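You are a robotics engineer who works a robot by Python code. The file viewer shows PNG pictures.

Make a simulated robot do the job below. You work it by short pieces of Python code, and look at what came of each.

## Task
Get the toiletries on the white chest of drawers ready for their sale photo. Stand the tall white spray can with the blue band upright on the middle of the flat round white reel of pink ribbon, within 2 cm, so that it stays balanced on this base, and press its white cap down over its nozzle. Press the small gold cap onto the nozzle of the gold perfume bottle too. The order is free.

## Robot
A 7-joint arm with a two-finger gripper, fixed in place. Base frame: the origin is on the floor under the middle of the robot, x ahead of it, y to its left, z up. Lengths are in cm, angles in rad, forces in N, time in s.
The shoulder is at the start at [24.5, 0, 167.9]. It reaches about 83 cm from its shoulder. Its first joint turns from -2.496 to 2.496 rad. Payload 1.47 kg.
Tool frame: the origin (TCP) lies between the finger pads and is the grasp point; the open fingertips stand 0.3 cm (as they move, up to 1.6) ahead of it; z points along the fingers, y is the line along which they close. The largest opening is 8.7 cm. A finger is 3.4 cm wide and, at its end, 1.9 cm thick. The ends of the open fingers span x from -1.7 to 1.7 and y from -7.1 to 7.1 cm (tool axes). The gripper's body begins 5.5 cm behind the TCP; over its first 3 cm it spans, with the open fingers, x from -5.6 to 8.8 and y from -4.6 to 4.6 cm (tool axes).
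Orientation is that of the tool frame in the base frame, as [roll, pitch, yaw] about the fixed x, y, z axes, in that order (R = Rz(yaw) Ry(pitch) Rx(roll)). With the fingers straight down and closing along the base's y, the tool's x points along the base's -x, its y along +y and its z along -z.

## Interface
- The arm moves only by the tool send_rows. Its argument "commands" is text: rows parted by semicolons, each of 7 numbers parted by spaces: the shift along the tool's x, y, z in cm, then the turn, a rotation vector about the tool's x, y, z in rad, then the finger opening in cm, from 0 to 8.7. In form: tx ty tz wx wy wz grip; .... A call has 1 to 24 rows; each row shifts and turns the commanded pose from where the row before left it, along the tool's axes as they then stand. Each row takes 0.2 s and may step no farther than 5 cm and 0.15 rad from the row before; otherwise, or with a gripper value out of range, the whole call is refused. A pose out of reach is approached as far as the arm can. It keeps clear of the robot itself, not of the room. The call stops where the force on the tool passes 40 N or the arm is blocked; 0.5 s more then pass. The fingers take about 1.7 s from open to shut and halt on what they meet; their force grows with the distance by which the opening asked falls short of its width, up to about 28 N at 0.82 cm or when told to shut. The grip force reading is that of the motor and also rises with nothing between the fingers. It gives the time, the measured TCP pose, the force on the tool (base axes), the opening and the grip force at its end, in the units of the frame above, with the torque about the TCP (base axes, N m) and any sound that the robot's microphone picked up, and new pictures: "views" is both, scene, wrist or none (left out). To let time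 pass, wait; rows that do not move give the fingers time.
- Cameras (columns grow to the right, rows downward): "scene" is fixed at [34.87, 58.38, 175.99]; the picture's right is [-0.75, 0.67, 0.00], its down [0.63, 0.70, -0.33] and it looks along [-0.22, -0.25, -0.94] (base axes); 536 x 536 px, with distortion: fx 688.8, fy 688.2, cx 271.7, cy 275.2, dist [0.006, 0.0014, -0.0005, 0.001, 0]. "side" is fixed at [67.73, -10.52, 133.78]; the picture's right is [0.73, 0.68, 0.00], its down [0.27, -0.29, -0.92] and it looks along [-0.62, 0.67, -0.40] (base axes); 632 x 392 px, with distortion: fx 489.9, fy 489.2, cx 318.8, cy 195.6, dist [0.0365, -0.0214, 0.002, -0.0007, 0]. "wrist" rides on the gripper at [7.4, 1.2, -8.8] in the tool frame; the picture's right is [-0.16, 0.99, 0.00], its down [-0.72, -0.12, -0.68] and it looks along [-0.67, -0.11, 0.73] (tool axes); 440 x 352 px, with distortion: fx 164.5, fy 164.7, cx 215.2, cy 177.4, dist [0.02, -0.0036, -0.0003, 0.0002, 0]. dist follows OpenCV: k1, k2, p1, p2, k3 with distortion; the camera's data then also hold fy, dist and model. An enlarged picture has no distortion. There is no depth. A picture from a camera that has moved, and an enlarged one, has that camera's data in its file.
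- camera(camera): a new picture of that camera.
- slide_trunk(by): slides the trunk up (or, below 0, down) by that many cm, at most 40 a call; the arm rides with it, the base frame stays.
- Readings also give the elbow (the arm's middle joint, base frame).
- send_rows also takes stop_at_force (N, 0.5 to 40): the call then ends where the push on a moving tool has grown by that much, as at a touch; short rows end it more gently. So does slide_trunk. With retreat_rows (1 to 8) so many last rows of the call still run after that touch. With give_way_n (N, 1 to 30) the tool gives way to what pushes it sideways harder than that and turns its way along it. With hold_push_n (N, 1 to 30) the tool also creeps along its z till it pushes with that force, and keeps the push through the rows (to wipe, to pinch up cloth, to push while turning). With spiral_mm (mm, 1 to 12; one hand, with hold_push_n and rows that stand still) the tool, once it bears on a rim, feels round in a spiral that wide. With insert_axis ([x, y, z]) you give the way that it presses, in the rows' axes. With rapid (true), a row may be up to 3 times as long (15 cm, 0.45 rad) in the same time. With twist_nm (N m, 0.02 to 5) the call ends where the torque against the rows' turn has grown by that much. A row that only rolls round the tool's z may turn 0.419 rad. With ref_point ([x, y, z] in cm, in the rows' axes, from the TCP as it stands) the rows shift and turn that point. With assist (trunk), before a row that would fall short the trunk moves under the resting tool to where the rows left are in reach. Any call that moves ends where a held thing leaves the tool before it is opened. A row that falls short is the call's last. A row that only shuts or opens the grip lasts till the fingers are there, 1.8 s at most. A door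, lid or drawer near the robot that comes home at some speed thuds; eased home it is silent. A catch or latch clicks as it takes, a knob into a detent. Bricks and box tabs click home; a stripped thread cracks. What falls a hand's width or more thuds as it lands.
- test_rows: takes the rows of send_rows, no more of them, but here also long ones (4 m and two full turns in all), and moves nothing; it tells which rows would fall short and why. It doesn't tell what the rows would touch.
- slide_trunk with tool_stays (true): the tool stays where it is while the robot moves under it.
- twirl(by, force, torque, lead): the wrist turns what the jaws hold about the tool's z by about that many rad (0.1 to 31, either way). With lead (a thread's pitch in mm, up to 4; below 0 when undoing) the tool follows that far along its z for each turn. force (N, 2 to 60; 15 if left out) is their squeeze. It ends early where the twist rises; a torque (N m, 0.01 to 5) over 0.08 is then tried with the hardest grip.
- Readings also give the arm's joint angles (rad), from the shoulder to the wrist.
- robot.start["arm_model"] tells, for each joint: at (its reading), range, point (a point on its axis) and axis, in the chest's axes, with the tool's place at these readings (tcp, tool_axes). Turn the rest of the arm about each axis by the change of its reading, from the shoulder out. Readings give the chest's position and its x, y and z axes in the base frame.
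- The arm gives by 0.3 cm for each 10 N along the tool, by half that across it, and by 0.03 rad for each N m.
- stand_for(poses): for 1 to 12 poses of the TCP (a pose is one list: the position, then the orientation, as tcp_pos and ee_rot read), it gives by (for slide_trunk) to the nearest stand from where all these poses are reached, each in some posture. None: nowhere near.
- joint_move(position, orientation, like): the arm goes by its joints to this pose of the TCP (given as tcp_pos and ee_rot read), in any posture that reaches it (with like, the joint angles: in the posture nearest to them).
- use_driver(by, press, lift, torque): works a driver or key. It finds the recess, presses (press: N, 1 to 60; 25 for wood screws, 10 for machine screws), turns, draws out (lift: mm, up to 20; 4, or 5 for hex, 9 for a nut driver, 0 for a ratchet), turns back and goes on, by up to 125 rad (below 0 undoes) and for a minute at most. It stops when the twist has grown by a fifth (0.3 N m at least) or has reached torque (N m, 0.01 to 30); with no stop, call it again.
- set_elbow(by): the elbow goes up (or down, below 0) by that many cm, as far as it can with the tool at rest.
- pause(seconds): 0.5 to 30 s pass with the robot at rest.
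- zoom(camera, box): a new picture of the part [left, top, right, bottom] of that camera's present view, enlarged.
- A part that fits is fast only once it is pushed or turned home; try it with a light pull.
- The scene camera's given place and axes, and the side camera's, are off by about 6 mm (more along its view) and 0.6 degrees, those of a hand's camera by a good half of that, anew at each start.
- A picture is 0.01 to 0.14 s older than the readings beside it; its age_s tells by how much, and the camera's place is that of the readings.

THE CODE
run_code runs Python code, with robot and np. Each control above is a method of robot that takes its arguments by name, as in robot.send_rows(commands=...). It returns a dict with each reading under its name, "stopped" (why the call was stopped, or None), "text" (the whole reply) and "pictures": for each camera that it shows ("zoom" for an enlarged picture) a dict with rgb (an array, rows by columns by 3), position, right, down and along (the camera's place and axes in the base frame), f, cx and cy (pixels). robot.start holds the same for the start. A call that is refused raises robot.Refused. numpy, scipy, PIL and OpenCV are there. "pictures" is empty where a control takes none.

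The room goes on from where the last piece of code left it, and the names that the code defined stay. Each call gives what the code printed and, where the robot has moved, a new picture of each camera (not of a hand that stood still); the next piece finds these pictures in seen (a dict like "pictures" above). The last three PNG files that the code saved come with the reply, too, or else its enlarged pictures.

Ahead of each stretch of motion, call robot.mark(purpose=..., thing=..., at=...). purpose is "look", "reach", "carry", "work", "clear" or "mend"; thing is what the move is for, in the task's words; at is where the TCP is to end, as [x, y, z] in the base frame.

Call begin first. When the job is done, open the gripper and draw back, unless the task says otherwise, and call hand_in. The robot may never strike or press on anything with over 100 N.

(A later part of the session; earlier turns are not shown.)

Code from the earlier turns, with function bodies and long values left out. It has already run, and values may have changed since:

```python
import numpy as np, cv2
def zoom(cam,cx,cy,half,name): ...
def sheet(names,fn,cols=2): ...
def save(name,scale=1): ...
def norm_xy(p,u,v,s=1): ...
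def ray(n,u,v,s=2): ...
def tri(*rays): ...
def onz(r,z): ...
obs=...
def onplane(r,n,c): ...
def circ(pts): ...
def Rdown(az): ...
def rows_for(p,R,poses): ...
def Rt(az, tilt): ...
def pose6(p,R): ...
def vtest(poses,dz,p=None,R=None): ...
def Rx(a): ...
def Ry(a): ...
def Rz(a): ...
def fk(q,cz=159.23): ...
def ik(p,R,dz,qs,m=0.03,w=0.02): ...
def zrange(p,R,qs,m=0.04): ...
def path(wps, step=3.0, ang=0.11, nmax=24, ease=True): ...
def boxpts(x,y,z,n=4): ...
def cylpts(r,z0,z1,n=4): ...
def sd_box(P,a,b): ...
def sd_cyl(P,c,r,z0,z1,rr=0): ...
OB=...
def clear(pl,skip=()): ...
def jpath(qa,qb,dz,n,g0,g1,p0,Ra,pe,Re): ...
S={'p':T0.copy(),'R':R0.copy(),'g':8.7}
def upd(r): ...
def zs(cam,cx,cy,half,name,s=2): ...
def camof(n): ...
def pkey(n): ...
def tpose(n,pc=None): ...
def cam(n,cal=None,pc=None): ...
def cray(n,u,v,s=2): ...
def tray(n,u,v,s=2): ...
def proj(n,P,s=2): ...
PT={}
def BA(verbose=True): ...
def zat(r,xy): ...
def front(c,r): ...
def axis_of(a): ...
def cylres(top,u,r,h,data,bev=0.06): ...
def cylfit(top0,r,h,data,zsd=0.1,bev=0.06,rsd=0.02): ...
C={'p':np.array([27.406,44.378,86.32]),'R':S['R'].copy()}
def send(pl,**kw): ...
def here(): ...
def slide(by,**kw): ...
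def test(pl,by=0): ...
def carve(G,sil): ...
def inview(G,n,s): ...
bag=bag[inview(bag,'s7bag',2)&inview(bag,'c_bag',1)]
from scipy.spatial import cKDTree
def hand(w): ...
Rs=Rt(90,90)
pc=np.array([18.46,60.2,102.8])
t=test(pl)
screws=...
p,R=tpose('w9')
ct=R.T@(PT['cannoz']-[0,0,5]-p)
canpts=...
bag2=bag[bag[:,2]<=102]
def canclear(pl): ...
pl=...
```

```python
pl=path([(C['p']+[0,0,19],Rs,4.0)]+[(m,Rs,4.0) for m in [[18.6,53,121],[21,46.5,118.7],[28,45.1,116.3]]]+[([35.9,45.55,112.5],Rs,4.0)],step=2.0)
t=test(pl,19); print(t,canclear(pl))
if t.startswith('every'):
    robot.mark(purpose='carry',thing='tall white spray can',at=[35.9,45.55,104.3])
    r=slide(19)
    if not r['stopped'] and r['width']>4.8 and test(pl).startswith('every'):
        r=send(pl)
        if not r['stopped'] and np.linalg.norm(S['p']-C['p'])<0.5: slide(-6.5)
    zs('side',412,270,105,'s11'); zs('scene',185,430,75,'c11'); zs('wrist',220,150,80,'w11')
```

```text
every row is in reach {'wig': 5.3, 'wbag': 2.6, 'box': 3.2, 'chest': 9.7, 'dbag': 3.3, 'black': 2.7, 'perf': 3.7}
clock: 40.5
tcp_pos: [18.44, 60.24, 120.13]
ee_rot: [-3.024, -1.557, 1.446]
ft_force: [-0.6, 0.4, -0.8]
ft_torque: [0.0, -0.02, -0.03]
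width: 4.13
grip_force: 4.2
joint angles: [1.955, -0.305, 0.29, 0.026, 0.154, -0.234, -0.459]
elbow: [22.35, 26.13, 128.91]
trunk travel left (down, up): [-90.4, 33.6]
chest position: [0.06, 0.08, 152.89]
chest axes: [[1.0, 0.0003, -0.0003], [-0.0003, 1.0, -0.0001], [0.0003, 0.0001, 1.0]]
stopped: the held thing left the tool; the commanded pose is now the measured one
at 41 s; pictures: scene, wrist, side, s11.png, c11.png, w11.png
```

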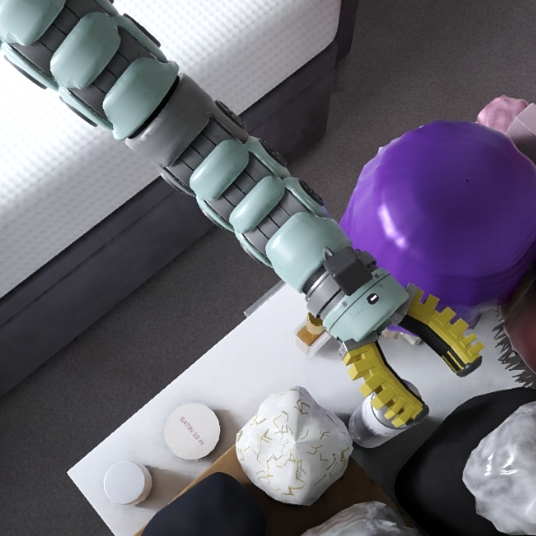

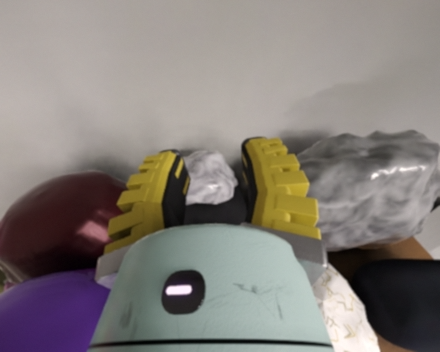

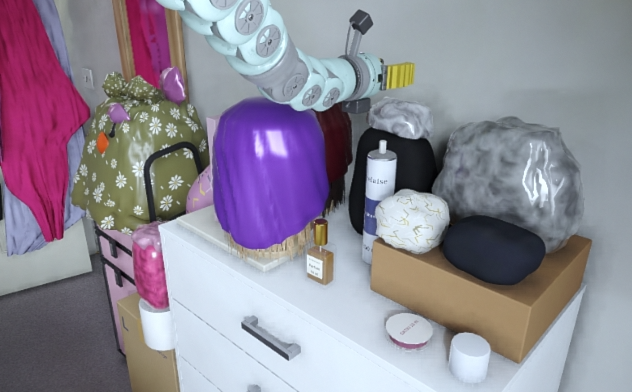

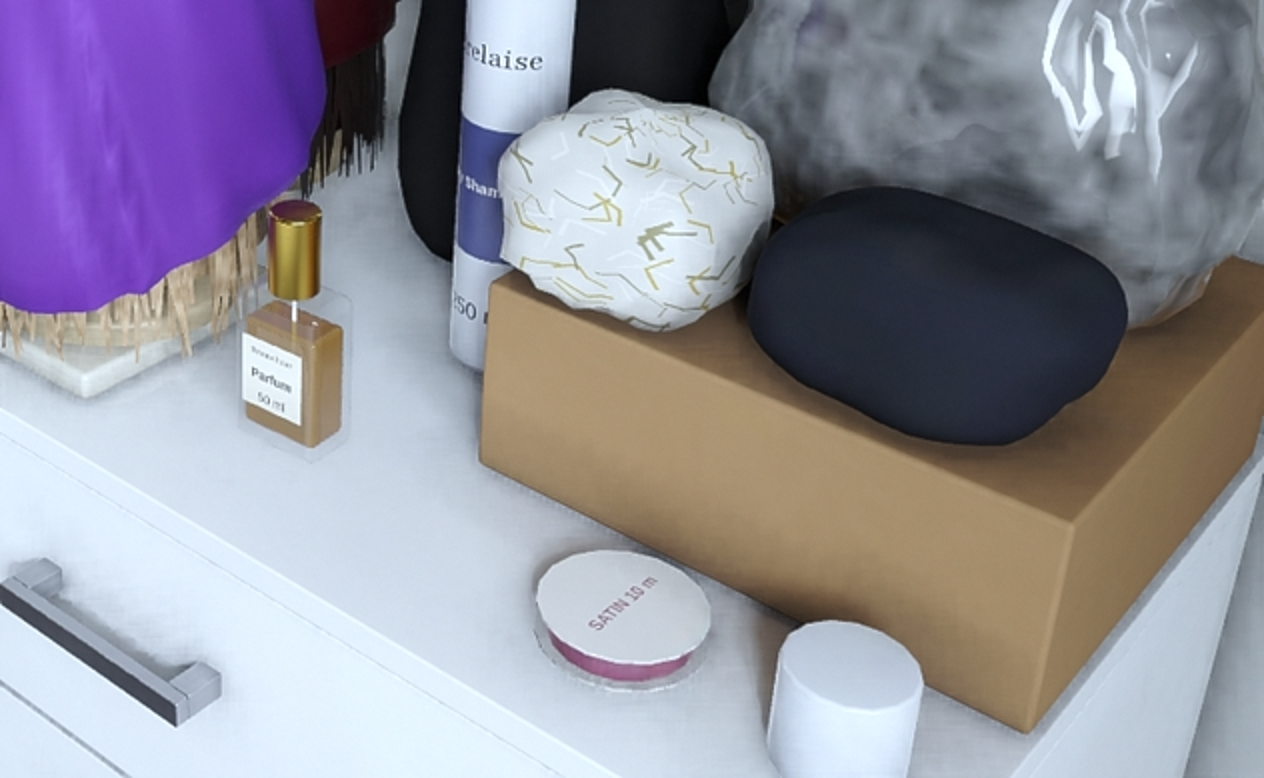

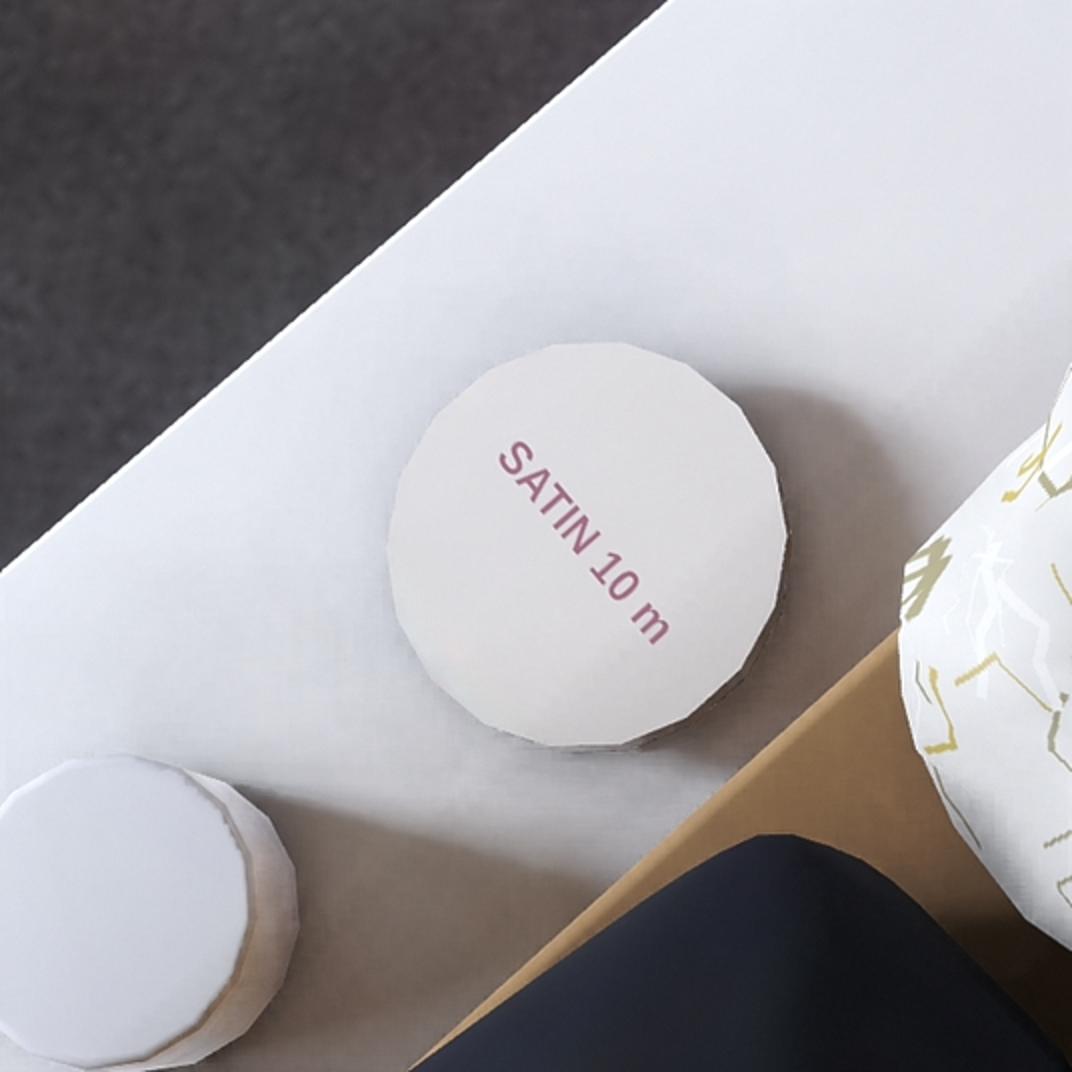

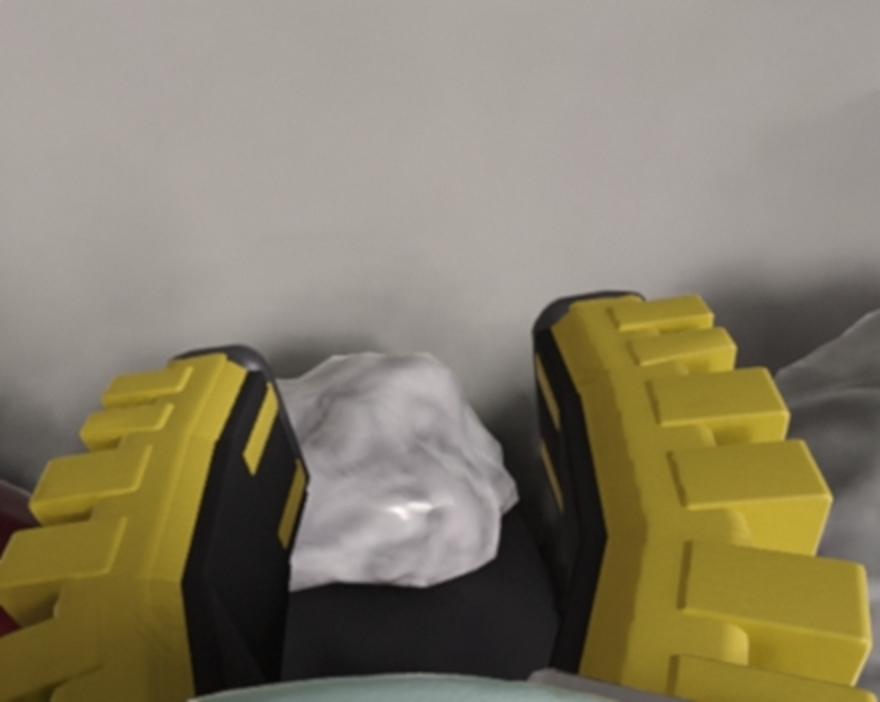

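```python
C['R']=S['R'].copy()
zs('side',382,200,68,'s12'); zs('scene',390,415,48,'c12')
print({k:v for k,v in S['r'].items() if k not in('pictures','text')})
for nm,uv in {'+ tip':(545,745),'+ j2':(452,678),'+ j1':(358,535),'+j0':(312,403),'- tip':(798,515),'- j1':(592,313),'-j0':(470,258)}.items(): print(nm,onplane(tray('c10',*uv),[1,0,0],1.55))
print('nozzle in tool',tri(tray('c10',657,526),tray('s10',677,60),tray('w10',334,156)))
```

```text
{'stopped': 'the held thing left the tool; the commanded pose is now the measured one', 'clock': 40.5, 'tcp_pos': [18.44, 60.24, 120.13], 'ee_rot': [-3.024, -1.557, 1.446], 'ft_force': [-0.6, 0.4, -0.8], 'ft_torque': [0.0, -0.02, -0.03], 'width': 4.13, 'grip_force': 4.2, 'joint angles': [1.955, -0.305, 0.29, 0.026, 0.154, -0.234, -0.459], 'elbow': [22.35, 26.13, 128.91], 'trunk travel left (down, up)': [-90.4, 33.6], 'chest position': [0.06, 0.08, 152.89], 'chest axes': [[1.0, 0.0003, -0.0003], [-0.0003, 1.0, -0.0001], [0.0003, 0.0001, 1.0]]}
+ tip [1.55  2.609 0.487]
+ j2 [ 1.55   2.943 -1.049]
+ j1 [ 1.55   2.548 -3.382]
+j0 [ 1.55   1.737 -5.184]
- tip [ 1.55  -2.367  0.582]
- j1 [ 1.55  -2.205 -3.443]
-j0 [ 1.55  -1.441 -5.191]
nozzle in tool (array([ 4.933,  0.055, -0.719]), [0.01, 0.02, 0.03])
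at 41 s; pictures: s12.png, c12.png
```

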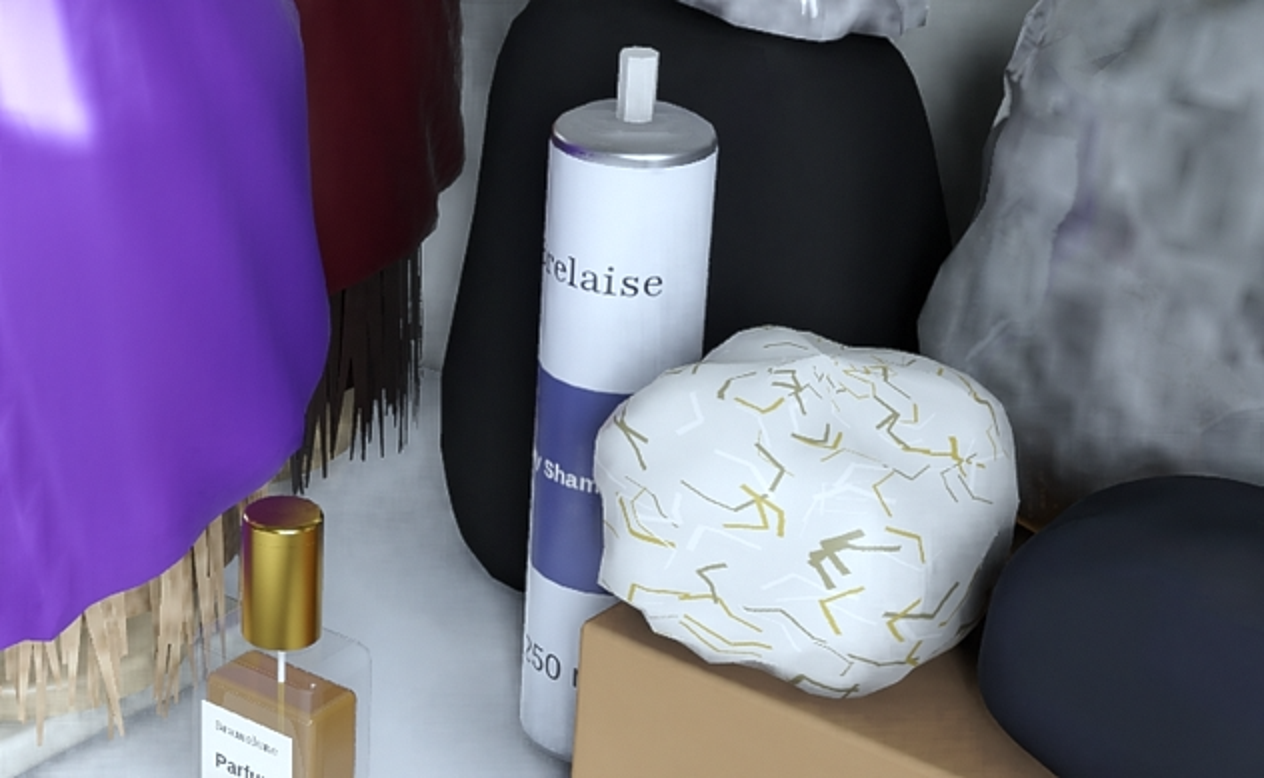

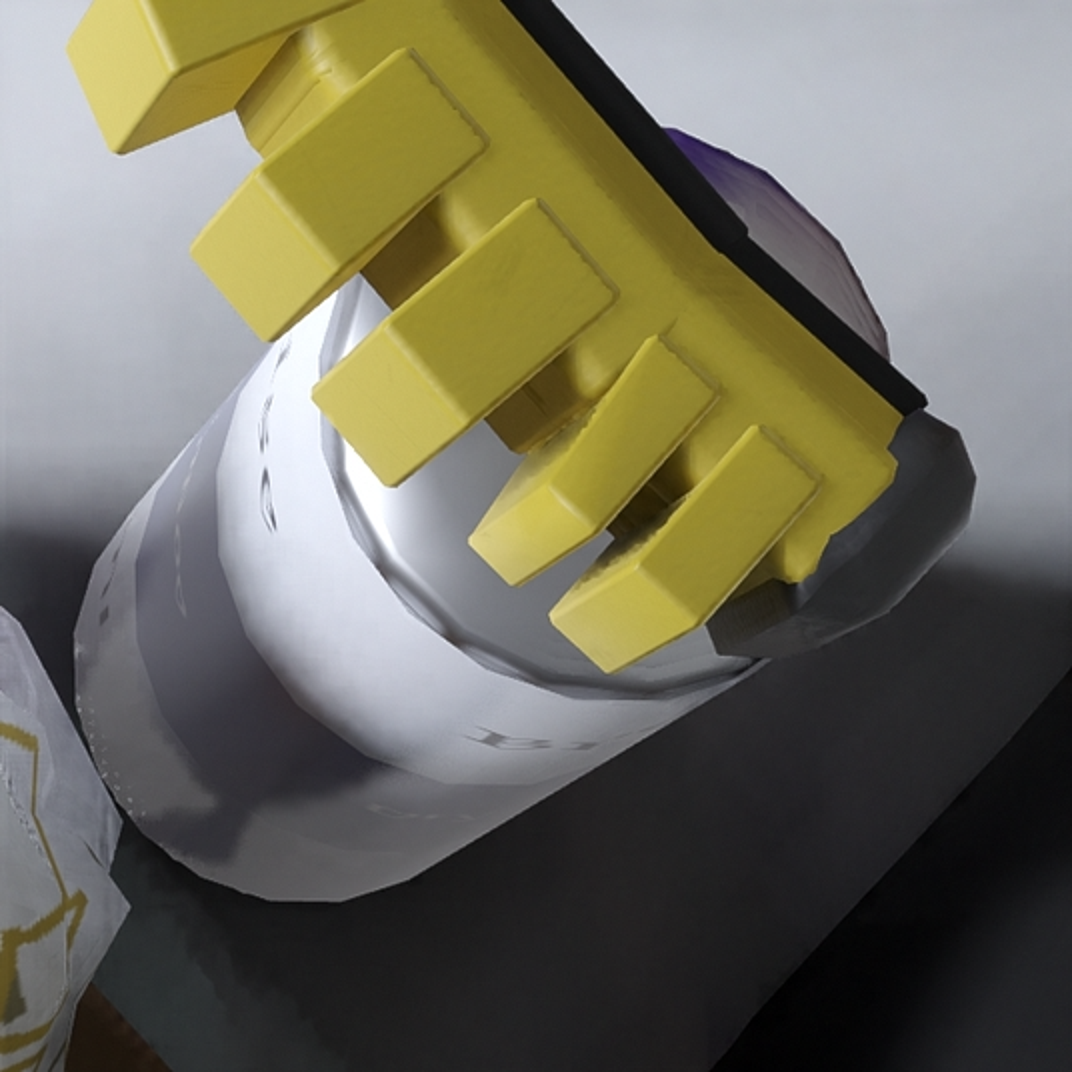

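```python
dc=[('c12','top',[(322,370),(340,490),(390,585),(455,648),(530,688),(630,700),(720,683),(668,128),(765,174),(840,245),(886,340)]),('s12','side',[(549,160),(520,715),(718,160),(705,345)])]
xc=cylfit(np.array([18.45,59.7,104.8]),2.6,21.7,dc,bev=0)
cxy=xc[:2]
robot.mark(purpose='mend',thing='tall white spray can',at=[round(cxy[0],1),round(cxy[1],1),102.5])
pu=np.array([cxy[0]-0.05,cxy[1]+0.08,C['p'][2]])
pl=[((C['p']+pu)/2,Rs,5.3),(pu,Rs,6.4),(pu,Rs,6.4)]
t=test(pl); print(t)
if t.startswith('every') and np.linalg.norm(cxy-[18.45,59.65])<0.4:
    r=send(pl)
    if r['width']>6.2: slide(102.55-C['p'][2])
    zs('side',375,200,70,'s13'); zs('scene',385,400,75,'c13'); zs('wrist',220,150,80,'w13')
```

```text
top [ 18.484  59.607 104.866] tilt deg [-2.172  2.857] r 2.634 bottom [19.305 58.528 83.209] rms 0.019
every row is in reach
clock: 41.5
tcp_pos: [18.54, 59.68, 120.05]
ee_rot: [-2.18, -1.569, 0.61]
ft_force: [-0.6, -0.3, 0.6]
ft_torque: [0.01, 0.02, 0.0]
width: 6.56
grip_force: 3.1
joint angles: [2.023, -0.291, 0.319, 0.024, 0.089, -0.237, -0.459]
elbow: [22.68, 25.39, 128.71]
joints allow a turn about the tool's z of: [3.316, -2.793]
trunk travel left (down, up): [-90.4, 33.6]
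chest position: [0.08, 0.01, 153.03]
chest axes: [[1.0, 0.0, 0.0], [0.0, 1.0, 0.0], [0.0, 0.0, 1.0]]
cmd [ 18.434  59.687 120.13 ] err [ 0.106 -0.007 -0.08 ] [-0.001  0.001  0.001]
clock: 44.2
tcp_pos: [18.56, 59.62, 102.52]
ee_rot: [-2.18, -1.569, 0.61]
ft_force: [-0.3, -0.2, -0.1]
ft_torque: [-0.02, -0.04, 0.01]
width: 6.56
grip_force: 3.3
joint angles: [2.025, -0.295, 0.319, 0.03, 0.096, -0.241, -0.459]
elbow: [22.95, 25.7, 111.37]
trunk travel left (down, up): [-72.8, 51.2]
chest position: [0.17, 0.02, 135.47]
chest axes: [[1.0, 0.0, 0.0001], [0.0, 1.0, 0.0001], [-0.0001, -0.0001, 1.0]]
at 44 s; pictures: scene, wrist, side, s13.png, c13.png, w13.png
```

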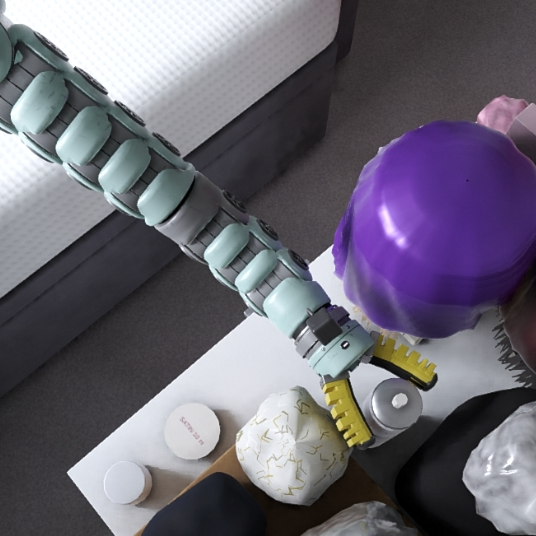

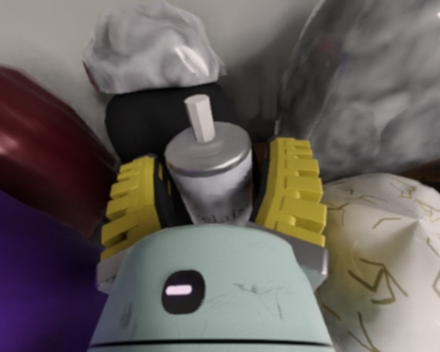

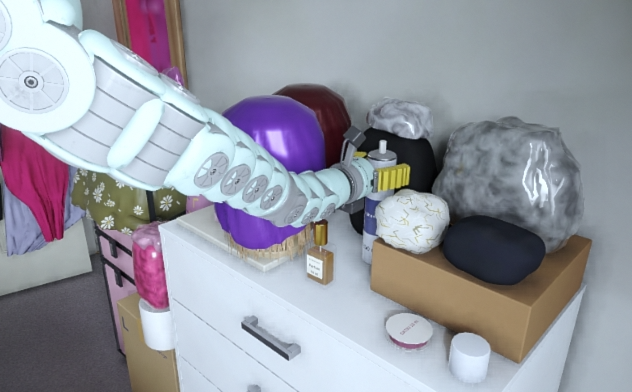

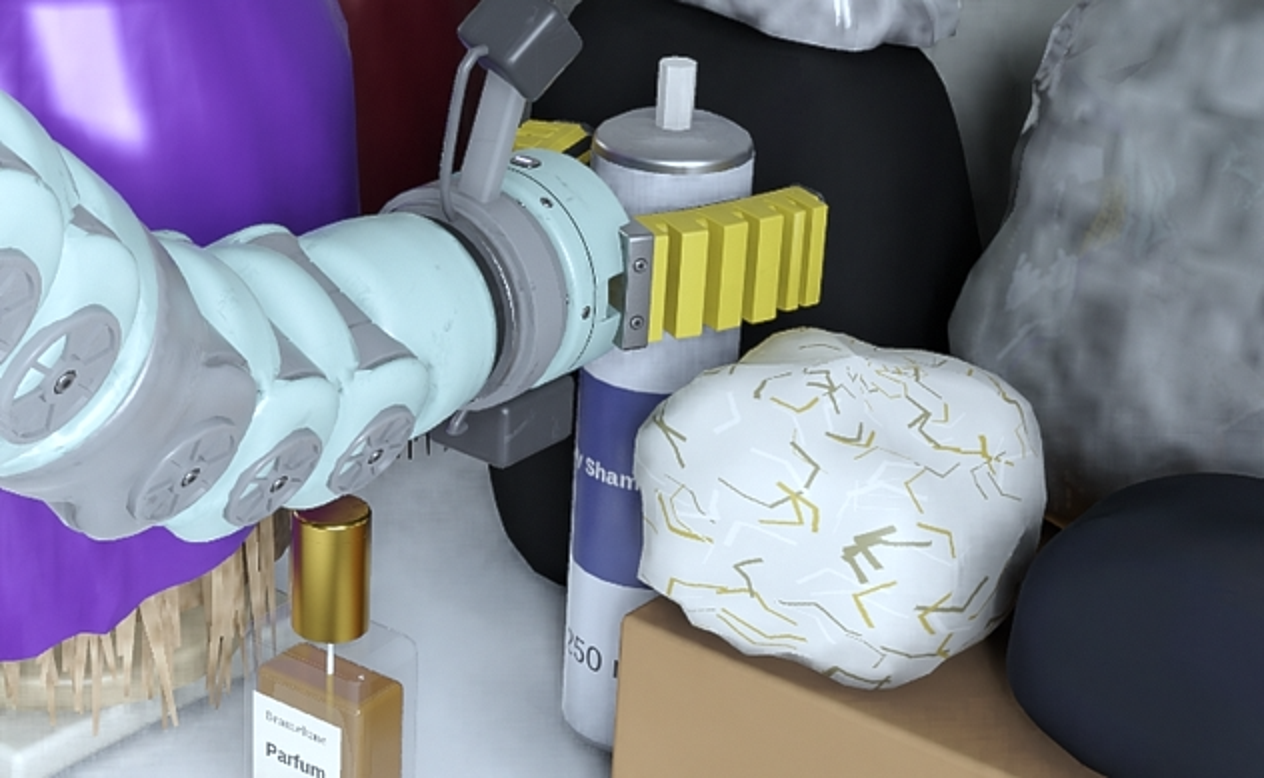

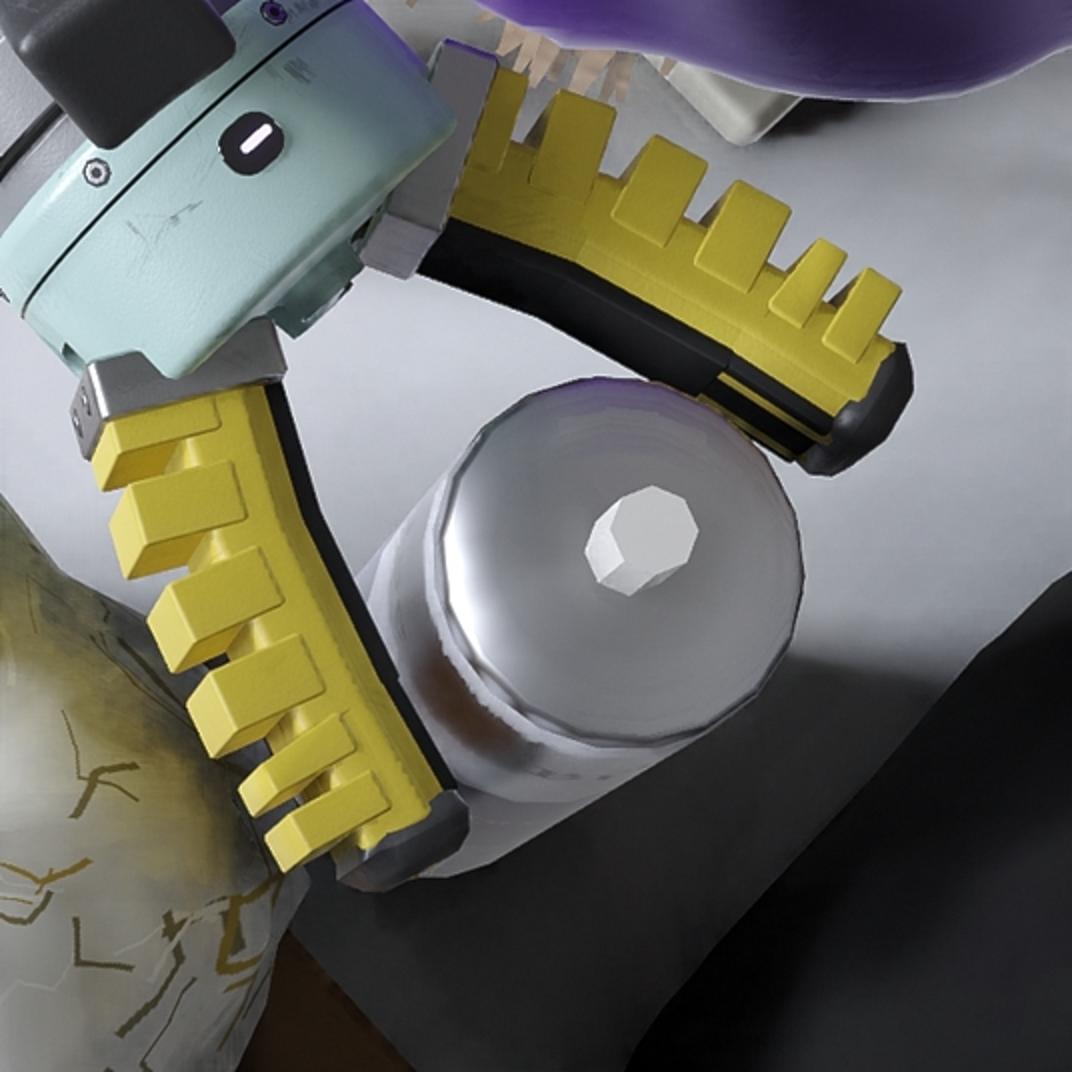

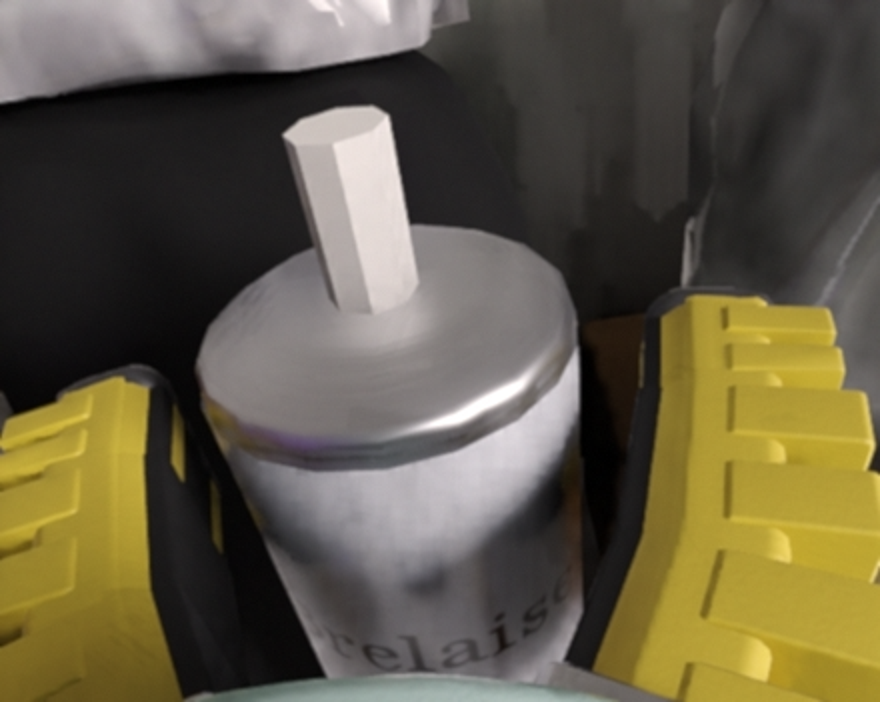

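```python
print('nozzle in tool',tri(tray('c13',654,527),tray('s13',677,61),tray('w13',336,126)))
p0=C['p'].copy()
r=send([(p0,Rs,0),(p0,Rs,0),(p0,Rs,0)])
zs('wrist',220,150,80,'w14')
r=send([(p0+[0,0,d],Rs,0) for d in [0.15,0.4,0.7,1.0,1.0,1.0,1.0,1.0]])
zs('wrist',220,150,80,'w15'); zs('scene',385,400,75,'c15')
```

```text
nozzle in tool (array([ 5.091, -0.159, -0.053]), [0.03, 0.02, 0.05])
clock: 45.7
tcp_pos: [18.36, 59.76, 102.55]
ee_rot: [-2.419, -1.569, 0.851]
ft_force: [-0.5, -0.6, 2.9]
mean force: [-0.15, -0.42, 0.99]
ft_torque: [-0.11, 0.02, 0.04]
width: 5.04
grip_force: 26.8
joint angles: [2.023, -0.297, 0.319, 0.028, 0.098, -0.239, -0.459]
elbow: [23.03, 25.34, 111.14]
joints allow a turn about the tool's z of: [3.316, -2.793]
trunk travel left (down, up): [-72.8, 51.2]
chest position: [0.16, 0.03, 135.47]
chest axes: [[1.0, 0.0, 0.0001], [0.0, 1.0, 0.0001], [-0.0001, -0.0001, 1.0]]
cmd [ 18.434  59.687 102.55 ] err [-0.074  0.073  0.   ] [-0.001  0.001  0.003]
clock: 47.4
tcp_pos: [18.56, 59.56, 103.41]
ee_rot: [-2.27, -1.571, 0.703]
ft_force: [-0.2, 0.3, -2.4]
mean force: [-0.14, 0.21, -2.35]
ft_torque: [-0.02, -0.02, -0.01]
width: 5.04
grip_force: 26.9
joint angles: [2.11, -0.283, 0.365, 0.016, 0.07, -0.223, -0.513]
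elbow: [22.86, 25.34, 111.24]
joints allow a turn about the tool's z of: [3.491, -2.618]
trunk travel left (down, up): [-72.8, 51.2]
chest position: [0.16, 0.0, 135.46]
chest axes: [[1.0, 0.0, -0.0001], [0.0, 1.0, -0.0003], [0.0001, 0.0003, 1.0]]
cmd [ 18.434  59.687 103.55 ] err [ 0.126 -0.127 -0.14 ] [ 0.    -0.     0.004]
at 47 s; pictures: scene, wrist, side, w14.png, w15.png, c15.png
```

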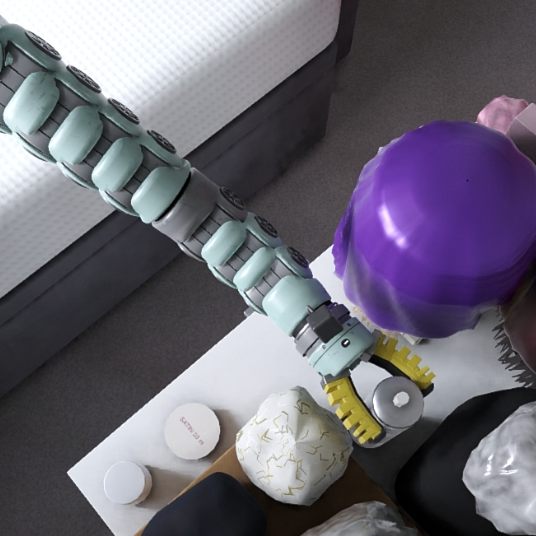

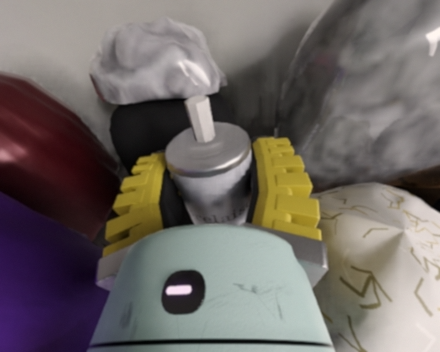

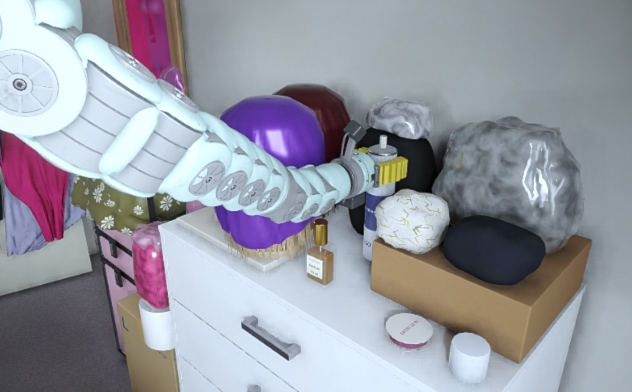

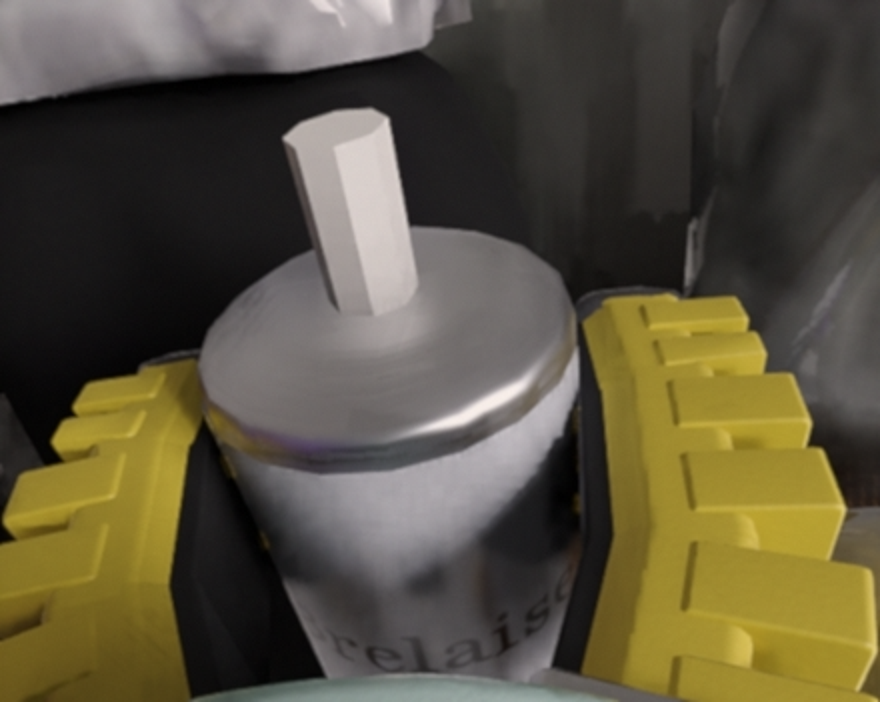

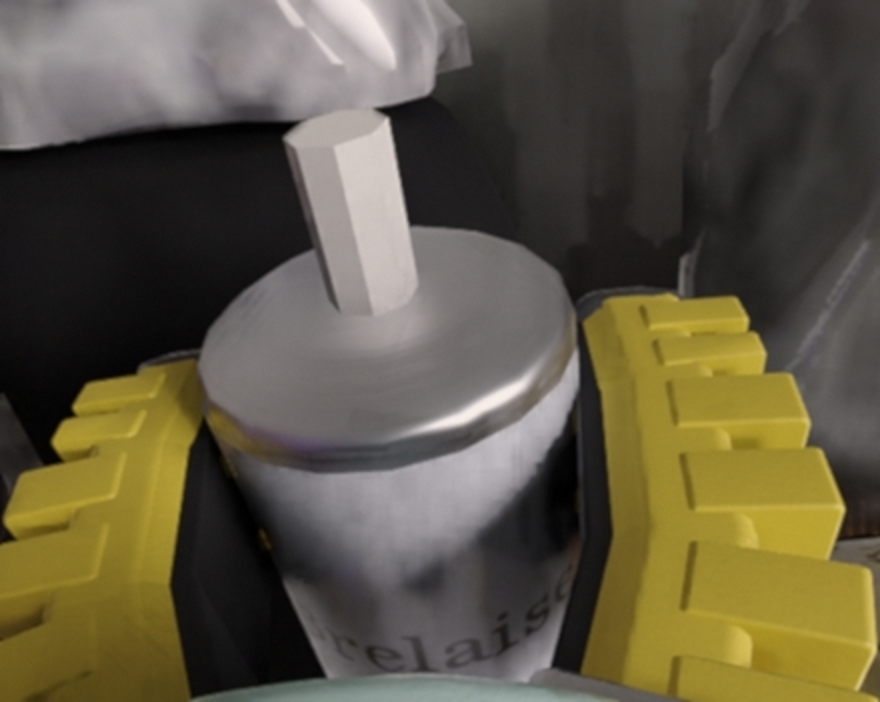

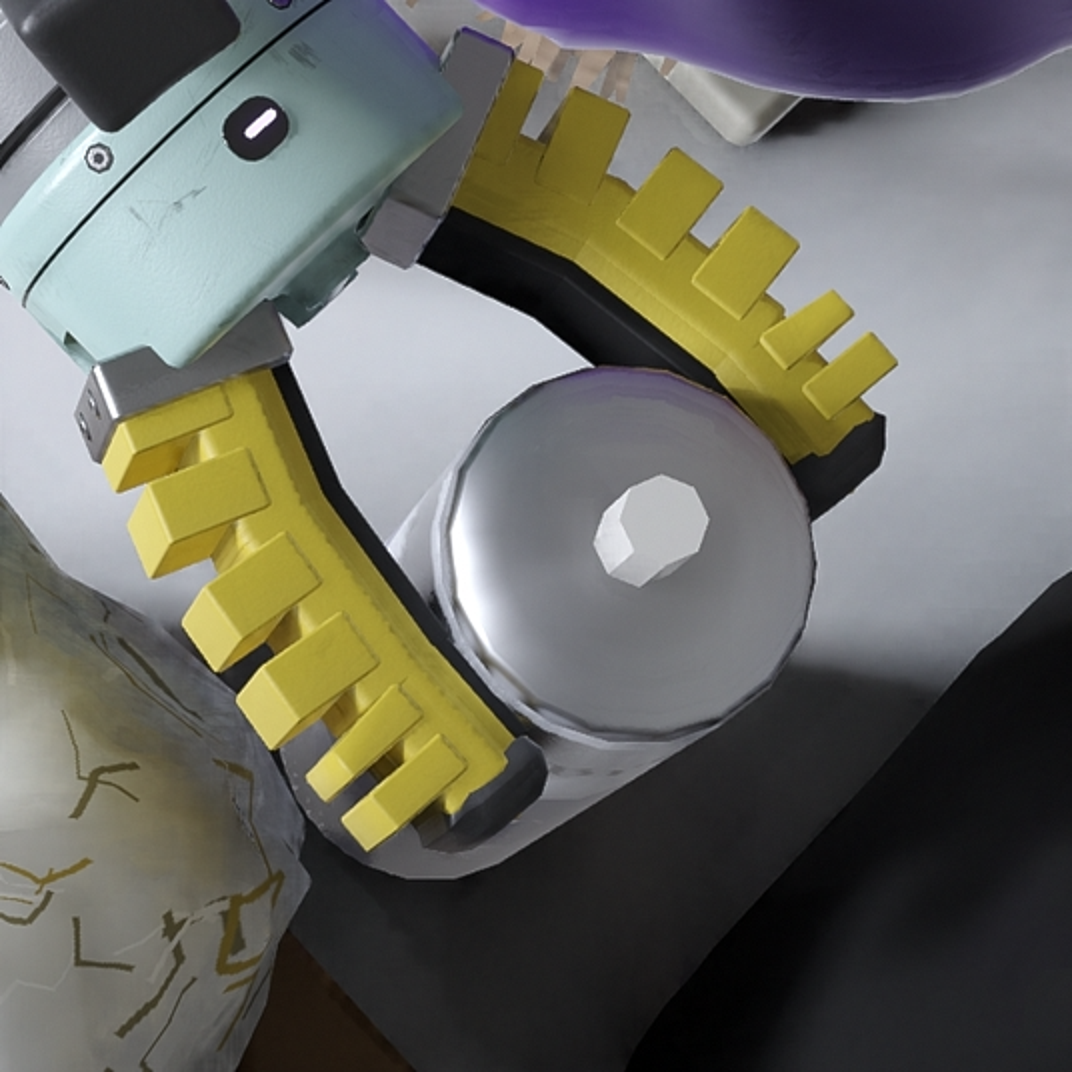

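```python
by=18.3
pl=path([(C['p']+[0,0,by],Rs,0)]+[(m,Rs,0) for m in [[18.6,52.6,120.7],[21,46.1,118.2],[28,44.6,115.8]]]+[([35.9,45.0,112.0],Rs,0)],step=1.7)
t=test(pl,by); print(t,len(pl))
canpts=np.array([[x,2.62*np.cos(a),-0.1+2.62*np.sin(a)] for a in np.linspace(0,2*np.pi,16,endpoint=False) for x in np.linspace(-19.55,2,12)])
print(canclear(pl))
if t.startswith('every'):
    robot.mark(purpose='carry',thing='tall white spray can',at=[35.9,45.0,104.1])
    r=slide(by,stop_at_force=15)
    zs('wrist',220,150,80,'w16')
```

```text
every row is in reach 21
{'wig': 5.2, 'wbag': 2.5, 'box': 3.3, 'chest': 9.4, 'dbag': 3.4, 'black': 2.7, 'perf': 3.4}
clock: 59.4
tcp_pos: [18.54, 59.66, 121.74]
ee_rot: [0.744, -1.569, -2.314]
ft_force: [-0.6, -0.2, -2.5]
ft_torque: [0.03, -0.02, -0.03]
width: 5.04
grip_force: 26.4
joint angles: [2.126, -0.284, 0.374, 0.021, 0.075, -0.225, -0.524]
elbow: [23.33, 25.22, 129.78]
trunk travel left (down, up): [-91.1, 32.9]
chest position: [0.05, -0.19, 153.55]
chest axes: [[1.0, 0.0, -0.0001], [0.0, 1.0, -0.0003], [0.0001, 0.0003, 1.0]]
at 59 s; pictures: scene, wrist, side, w16.png
```

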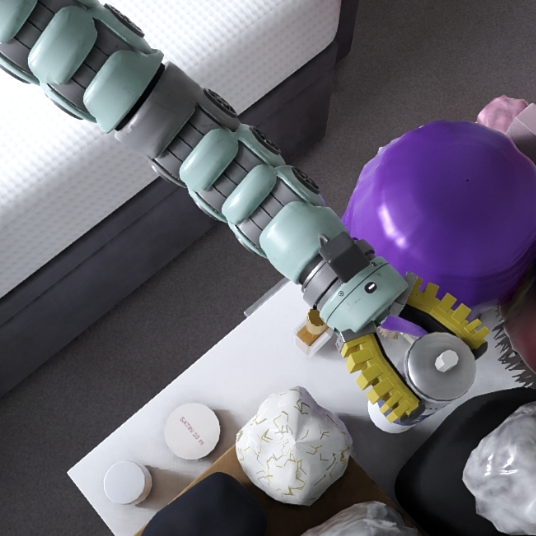

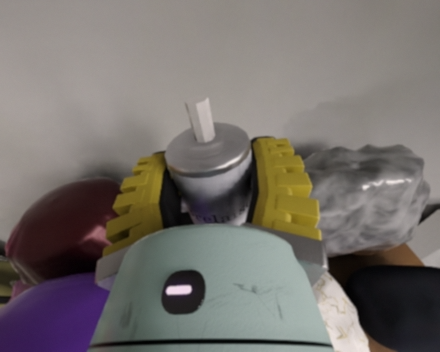

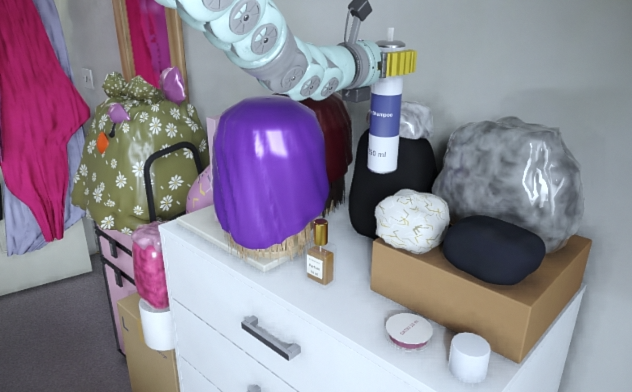

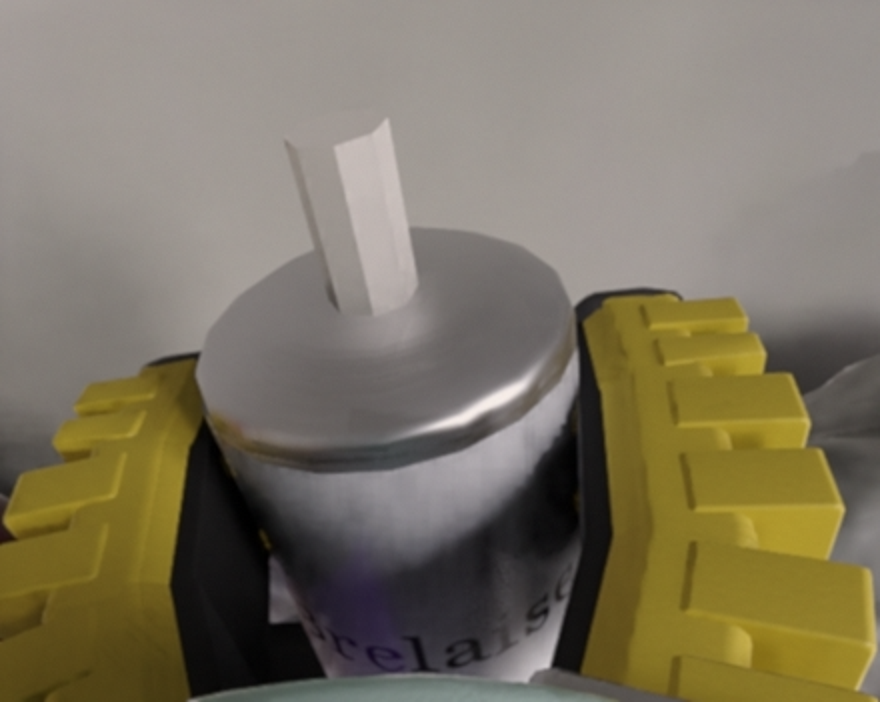

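```python
t=test(pl); print(t)
if t.startswith('every'):
    r=send(pl)
    if not r['stopped'] and np.linalg.norm(S['p']-C['p'])<0.5: slide(-6.5,stop_at_force=5)
    zs('side',412,290,100,'s17'); zs('scene',170,400,85,'c17'); zs('wrist',220,150,80,'w17')
```

```text
every row is in reach
clock: 64.7
tcp_pos: [35.9, 45.05, 111.86]
ee_rot: [0.505, -1.569, -2.076]
ft_force: [0.1, -0.6, -1.7]
ft_torque: [0.0, 0.02, -0.02]
width: 5.04
grip_force: 26.5
joint angles: [2.128, -0.375, 0.017, 0.3, -0.527, -0.543, -0.052]
elbow: [36.95, 21.01, 128.02]
joints allow a turn about the tool's z of: [3.142, -3.491]
trunk travel left (down, up): [-91.1, 32.9]
chest position: [0.04, -0.1, 153.66]
chest axes: [[1.0, 0.0, -0.0002], [0.0, 1.0, -0.0002], [0.0002, 0.0002, 1.0]]
cmd [ 35.9  45.  112. ] err [ 0.    0.05 -0.14] [ 0.002 -0.001 -0.   ]
clock: 69.2
tcp_pos: [36.04, 44.97, 105.43]
ee_rot: [0.587, -1.567, -2.159]
ft_force: [0.5, 0.7, -3.0]
ft_torque: [0.02, 0.03, -0.04]
width: 5.04
grip_force: 26.5
joint angles: [2.122, -0.372, 0.016, 0.295, -0.527, -0.541, -0.045]
elbow: [36.97, 21.08, 121.48]
trunk travel left (down, up): [-84.6, 39.4]
chest position: [0.01, 0.01, 147.37]
chest axes: [[1.0, 0.0, -0.0002], [0.0, 1.0, -0.0002], [0.0002, 0.0002, 1.0]]
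at 69 s; pictures: scene, wrist, side, s17.png, c17.png, w17.png
```

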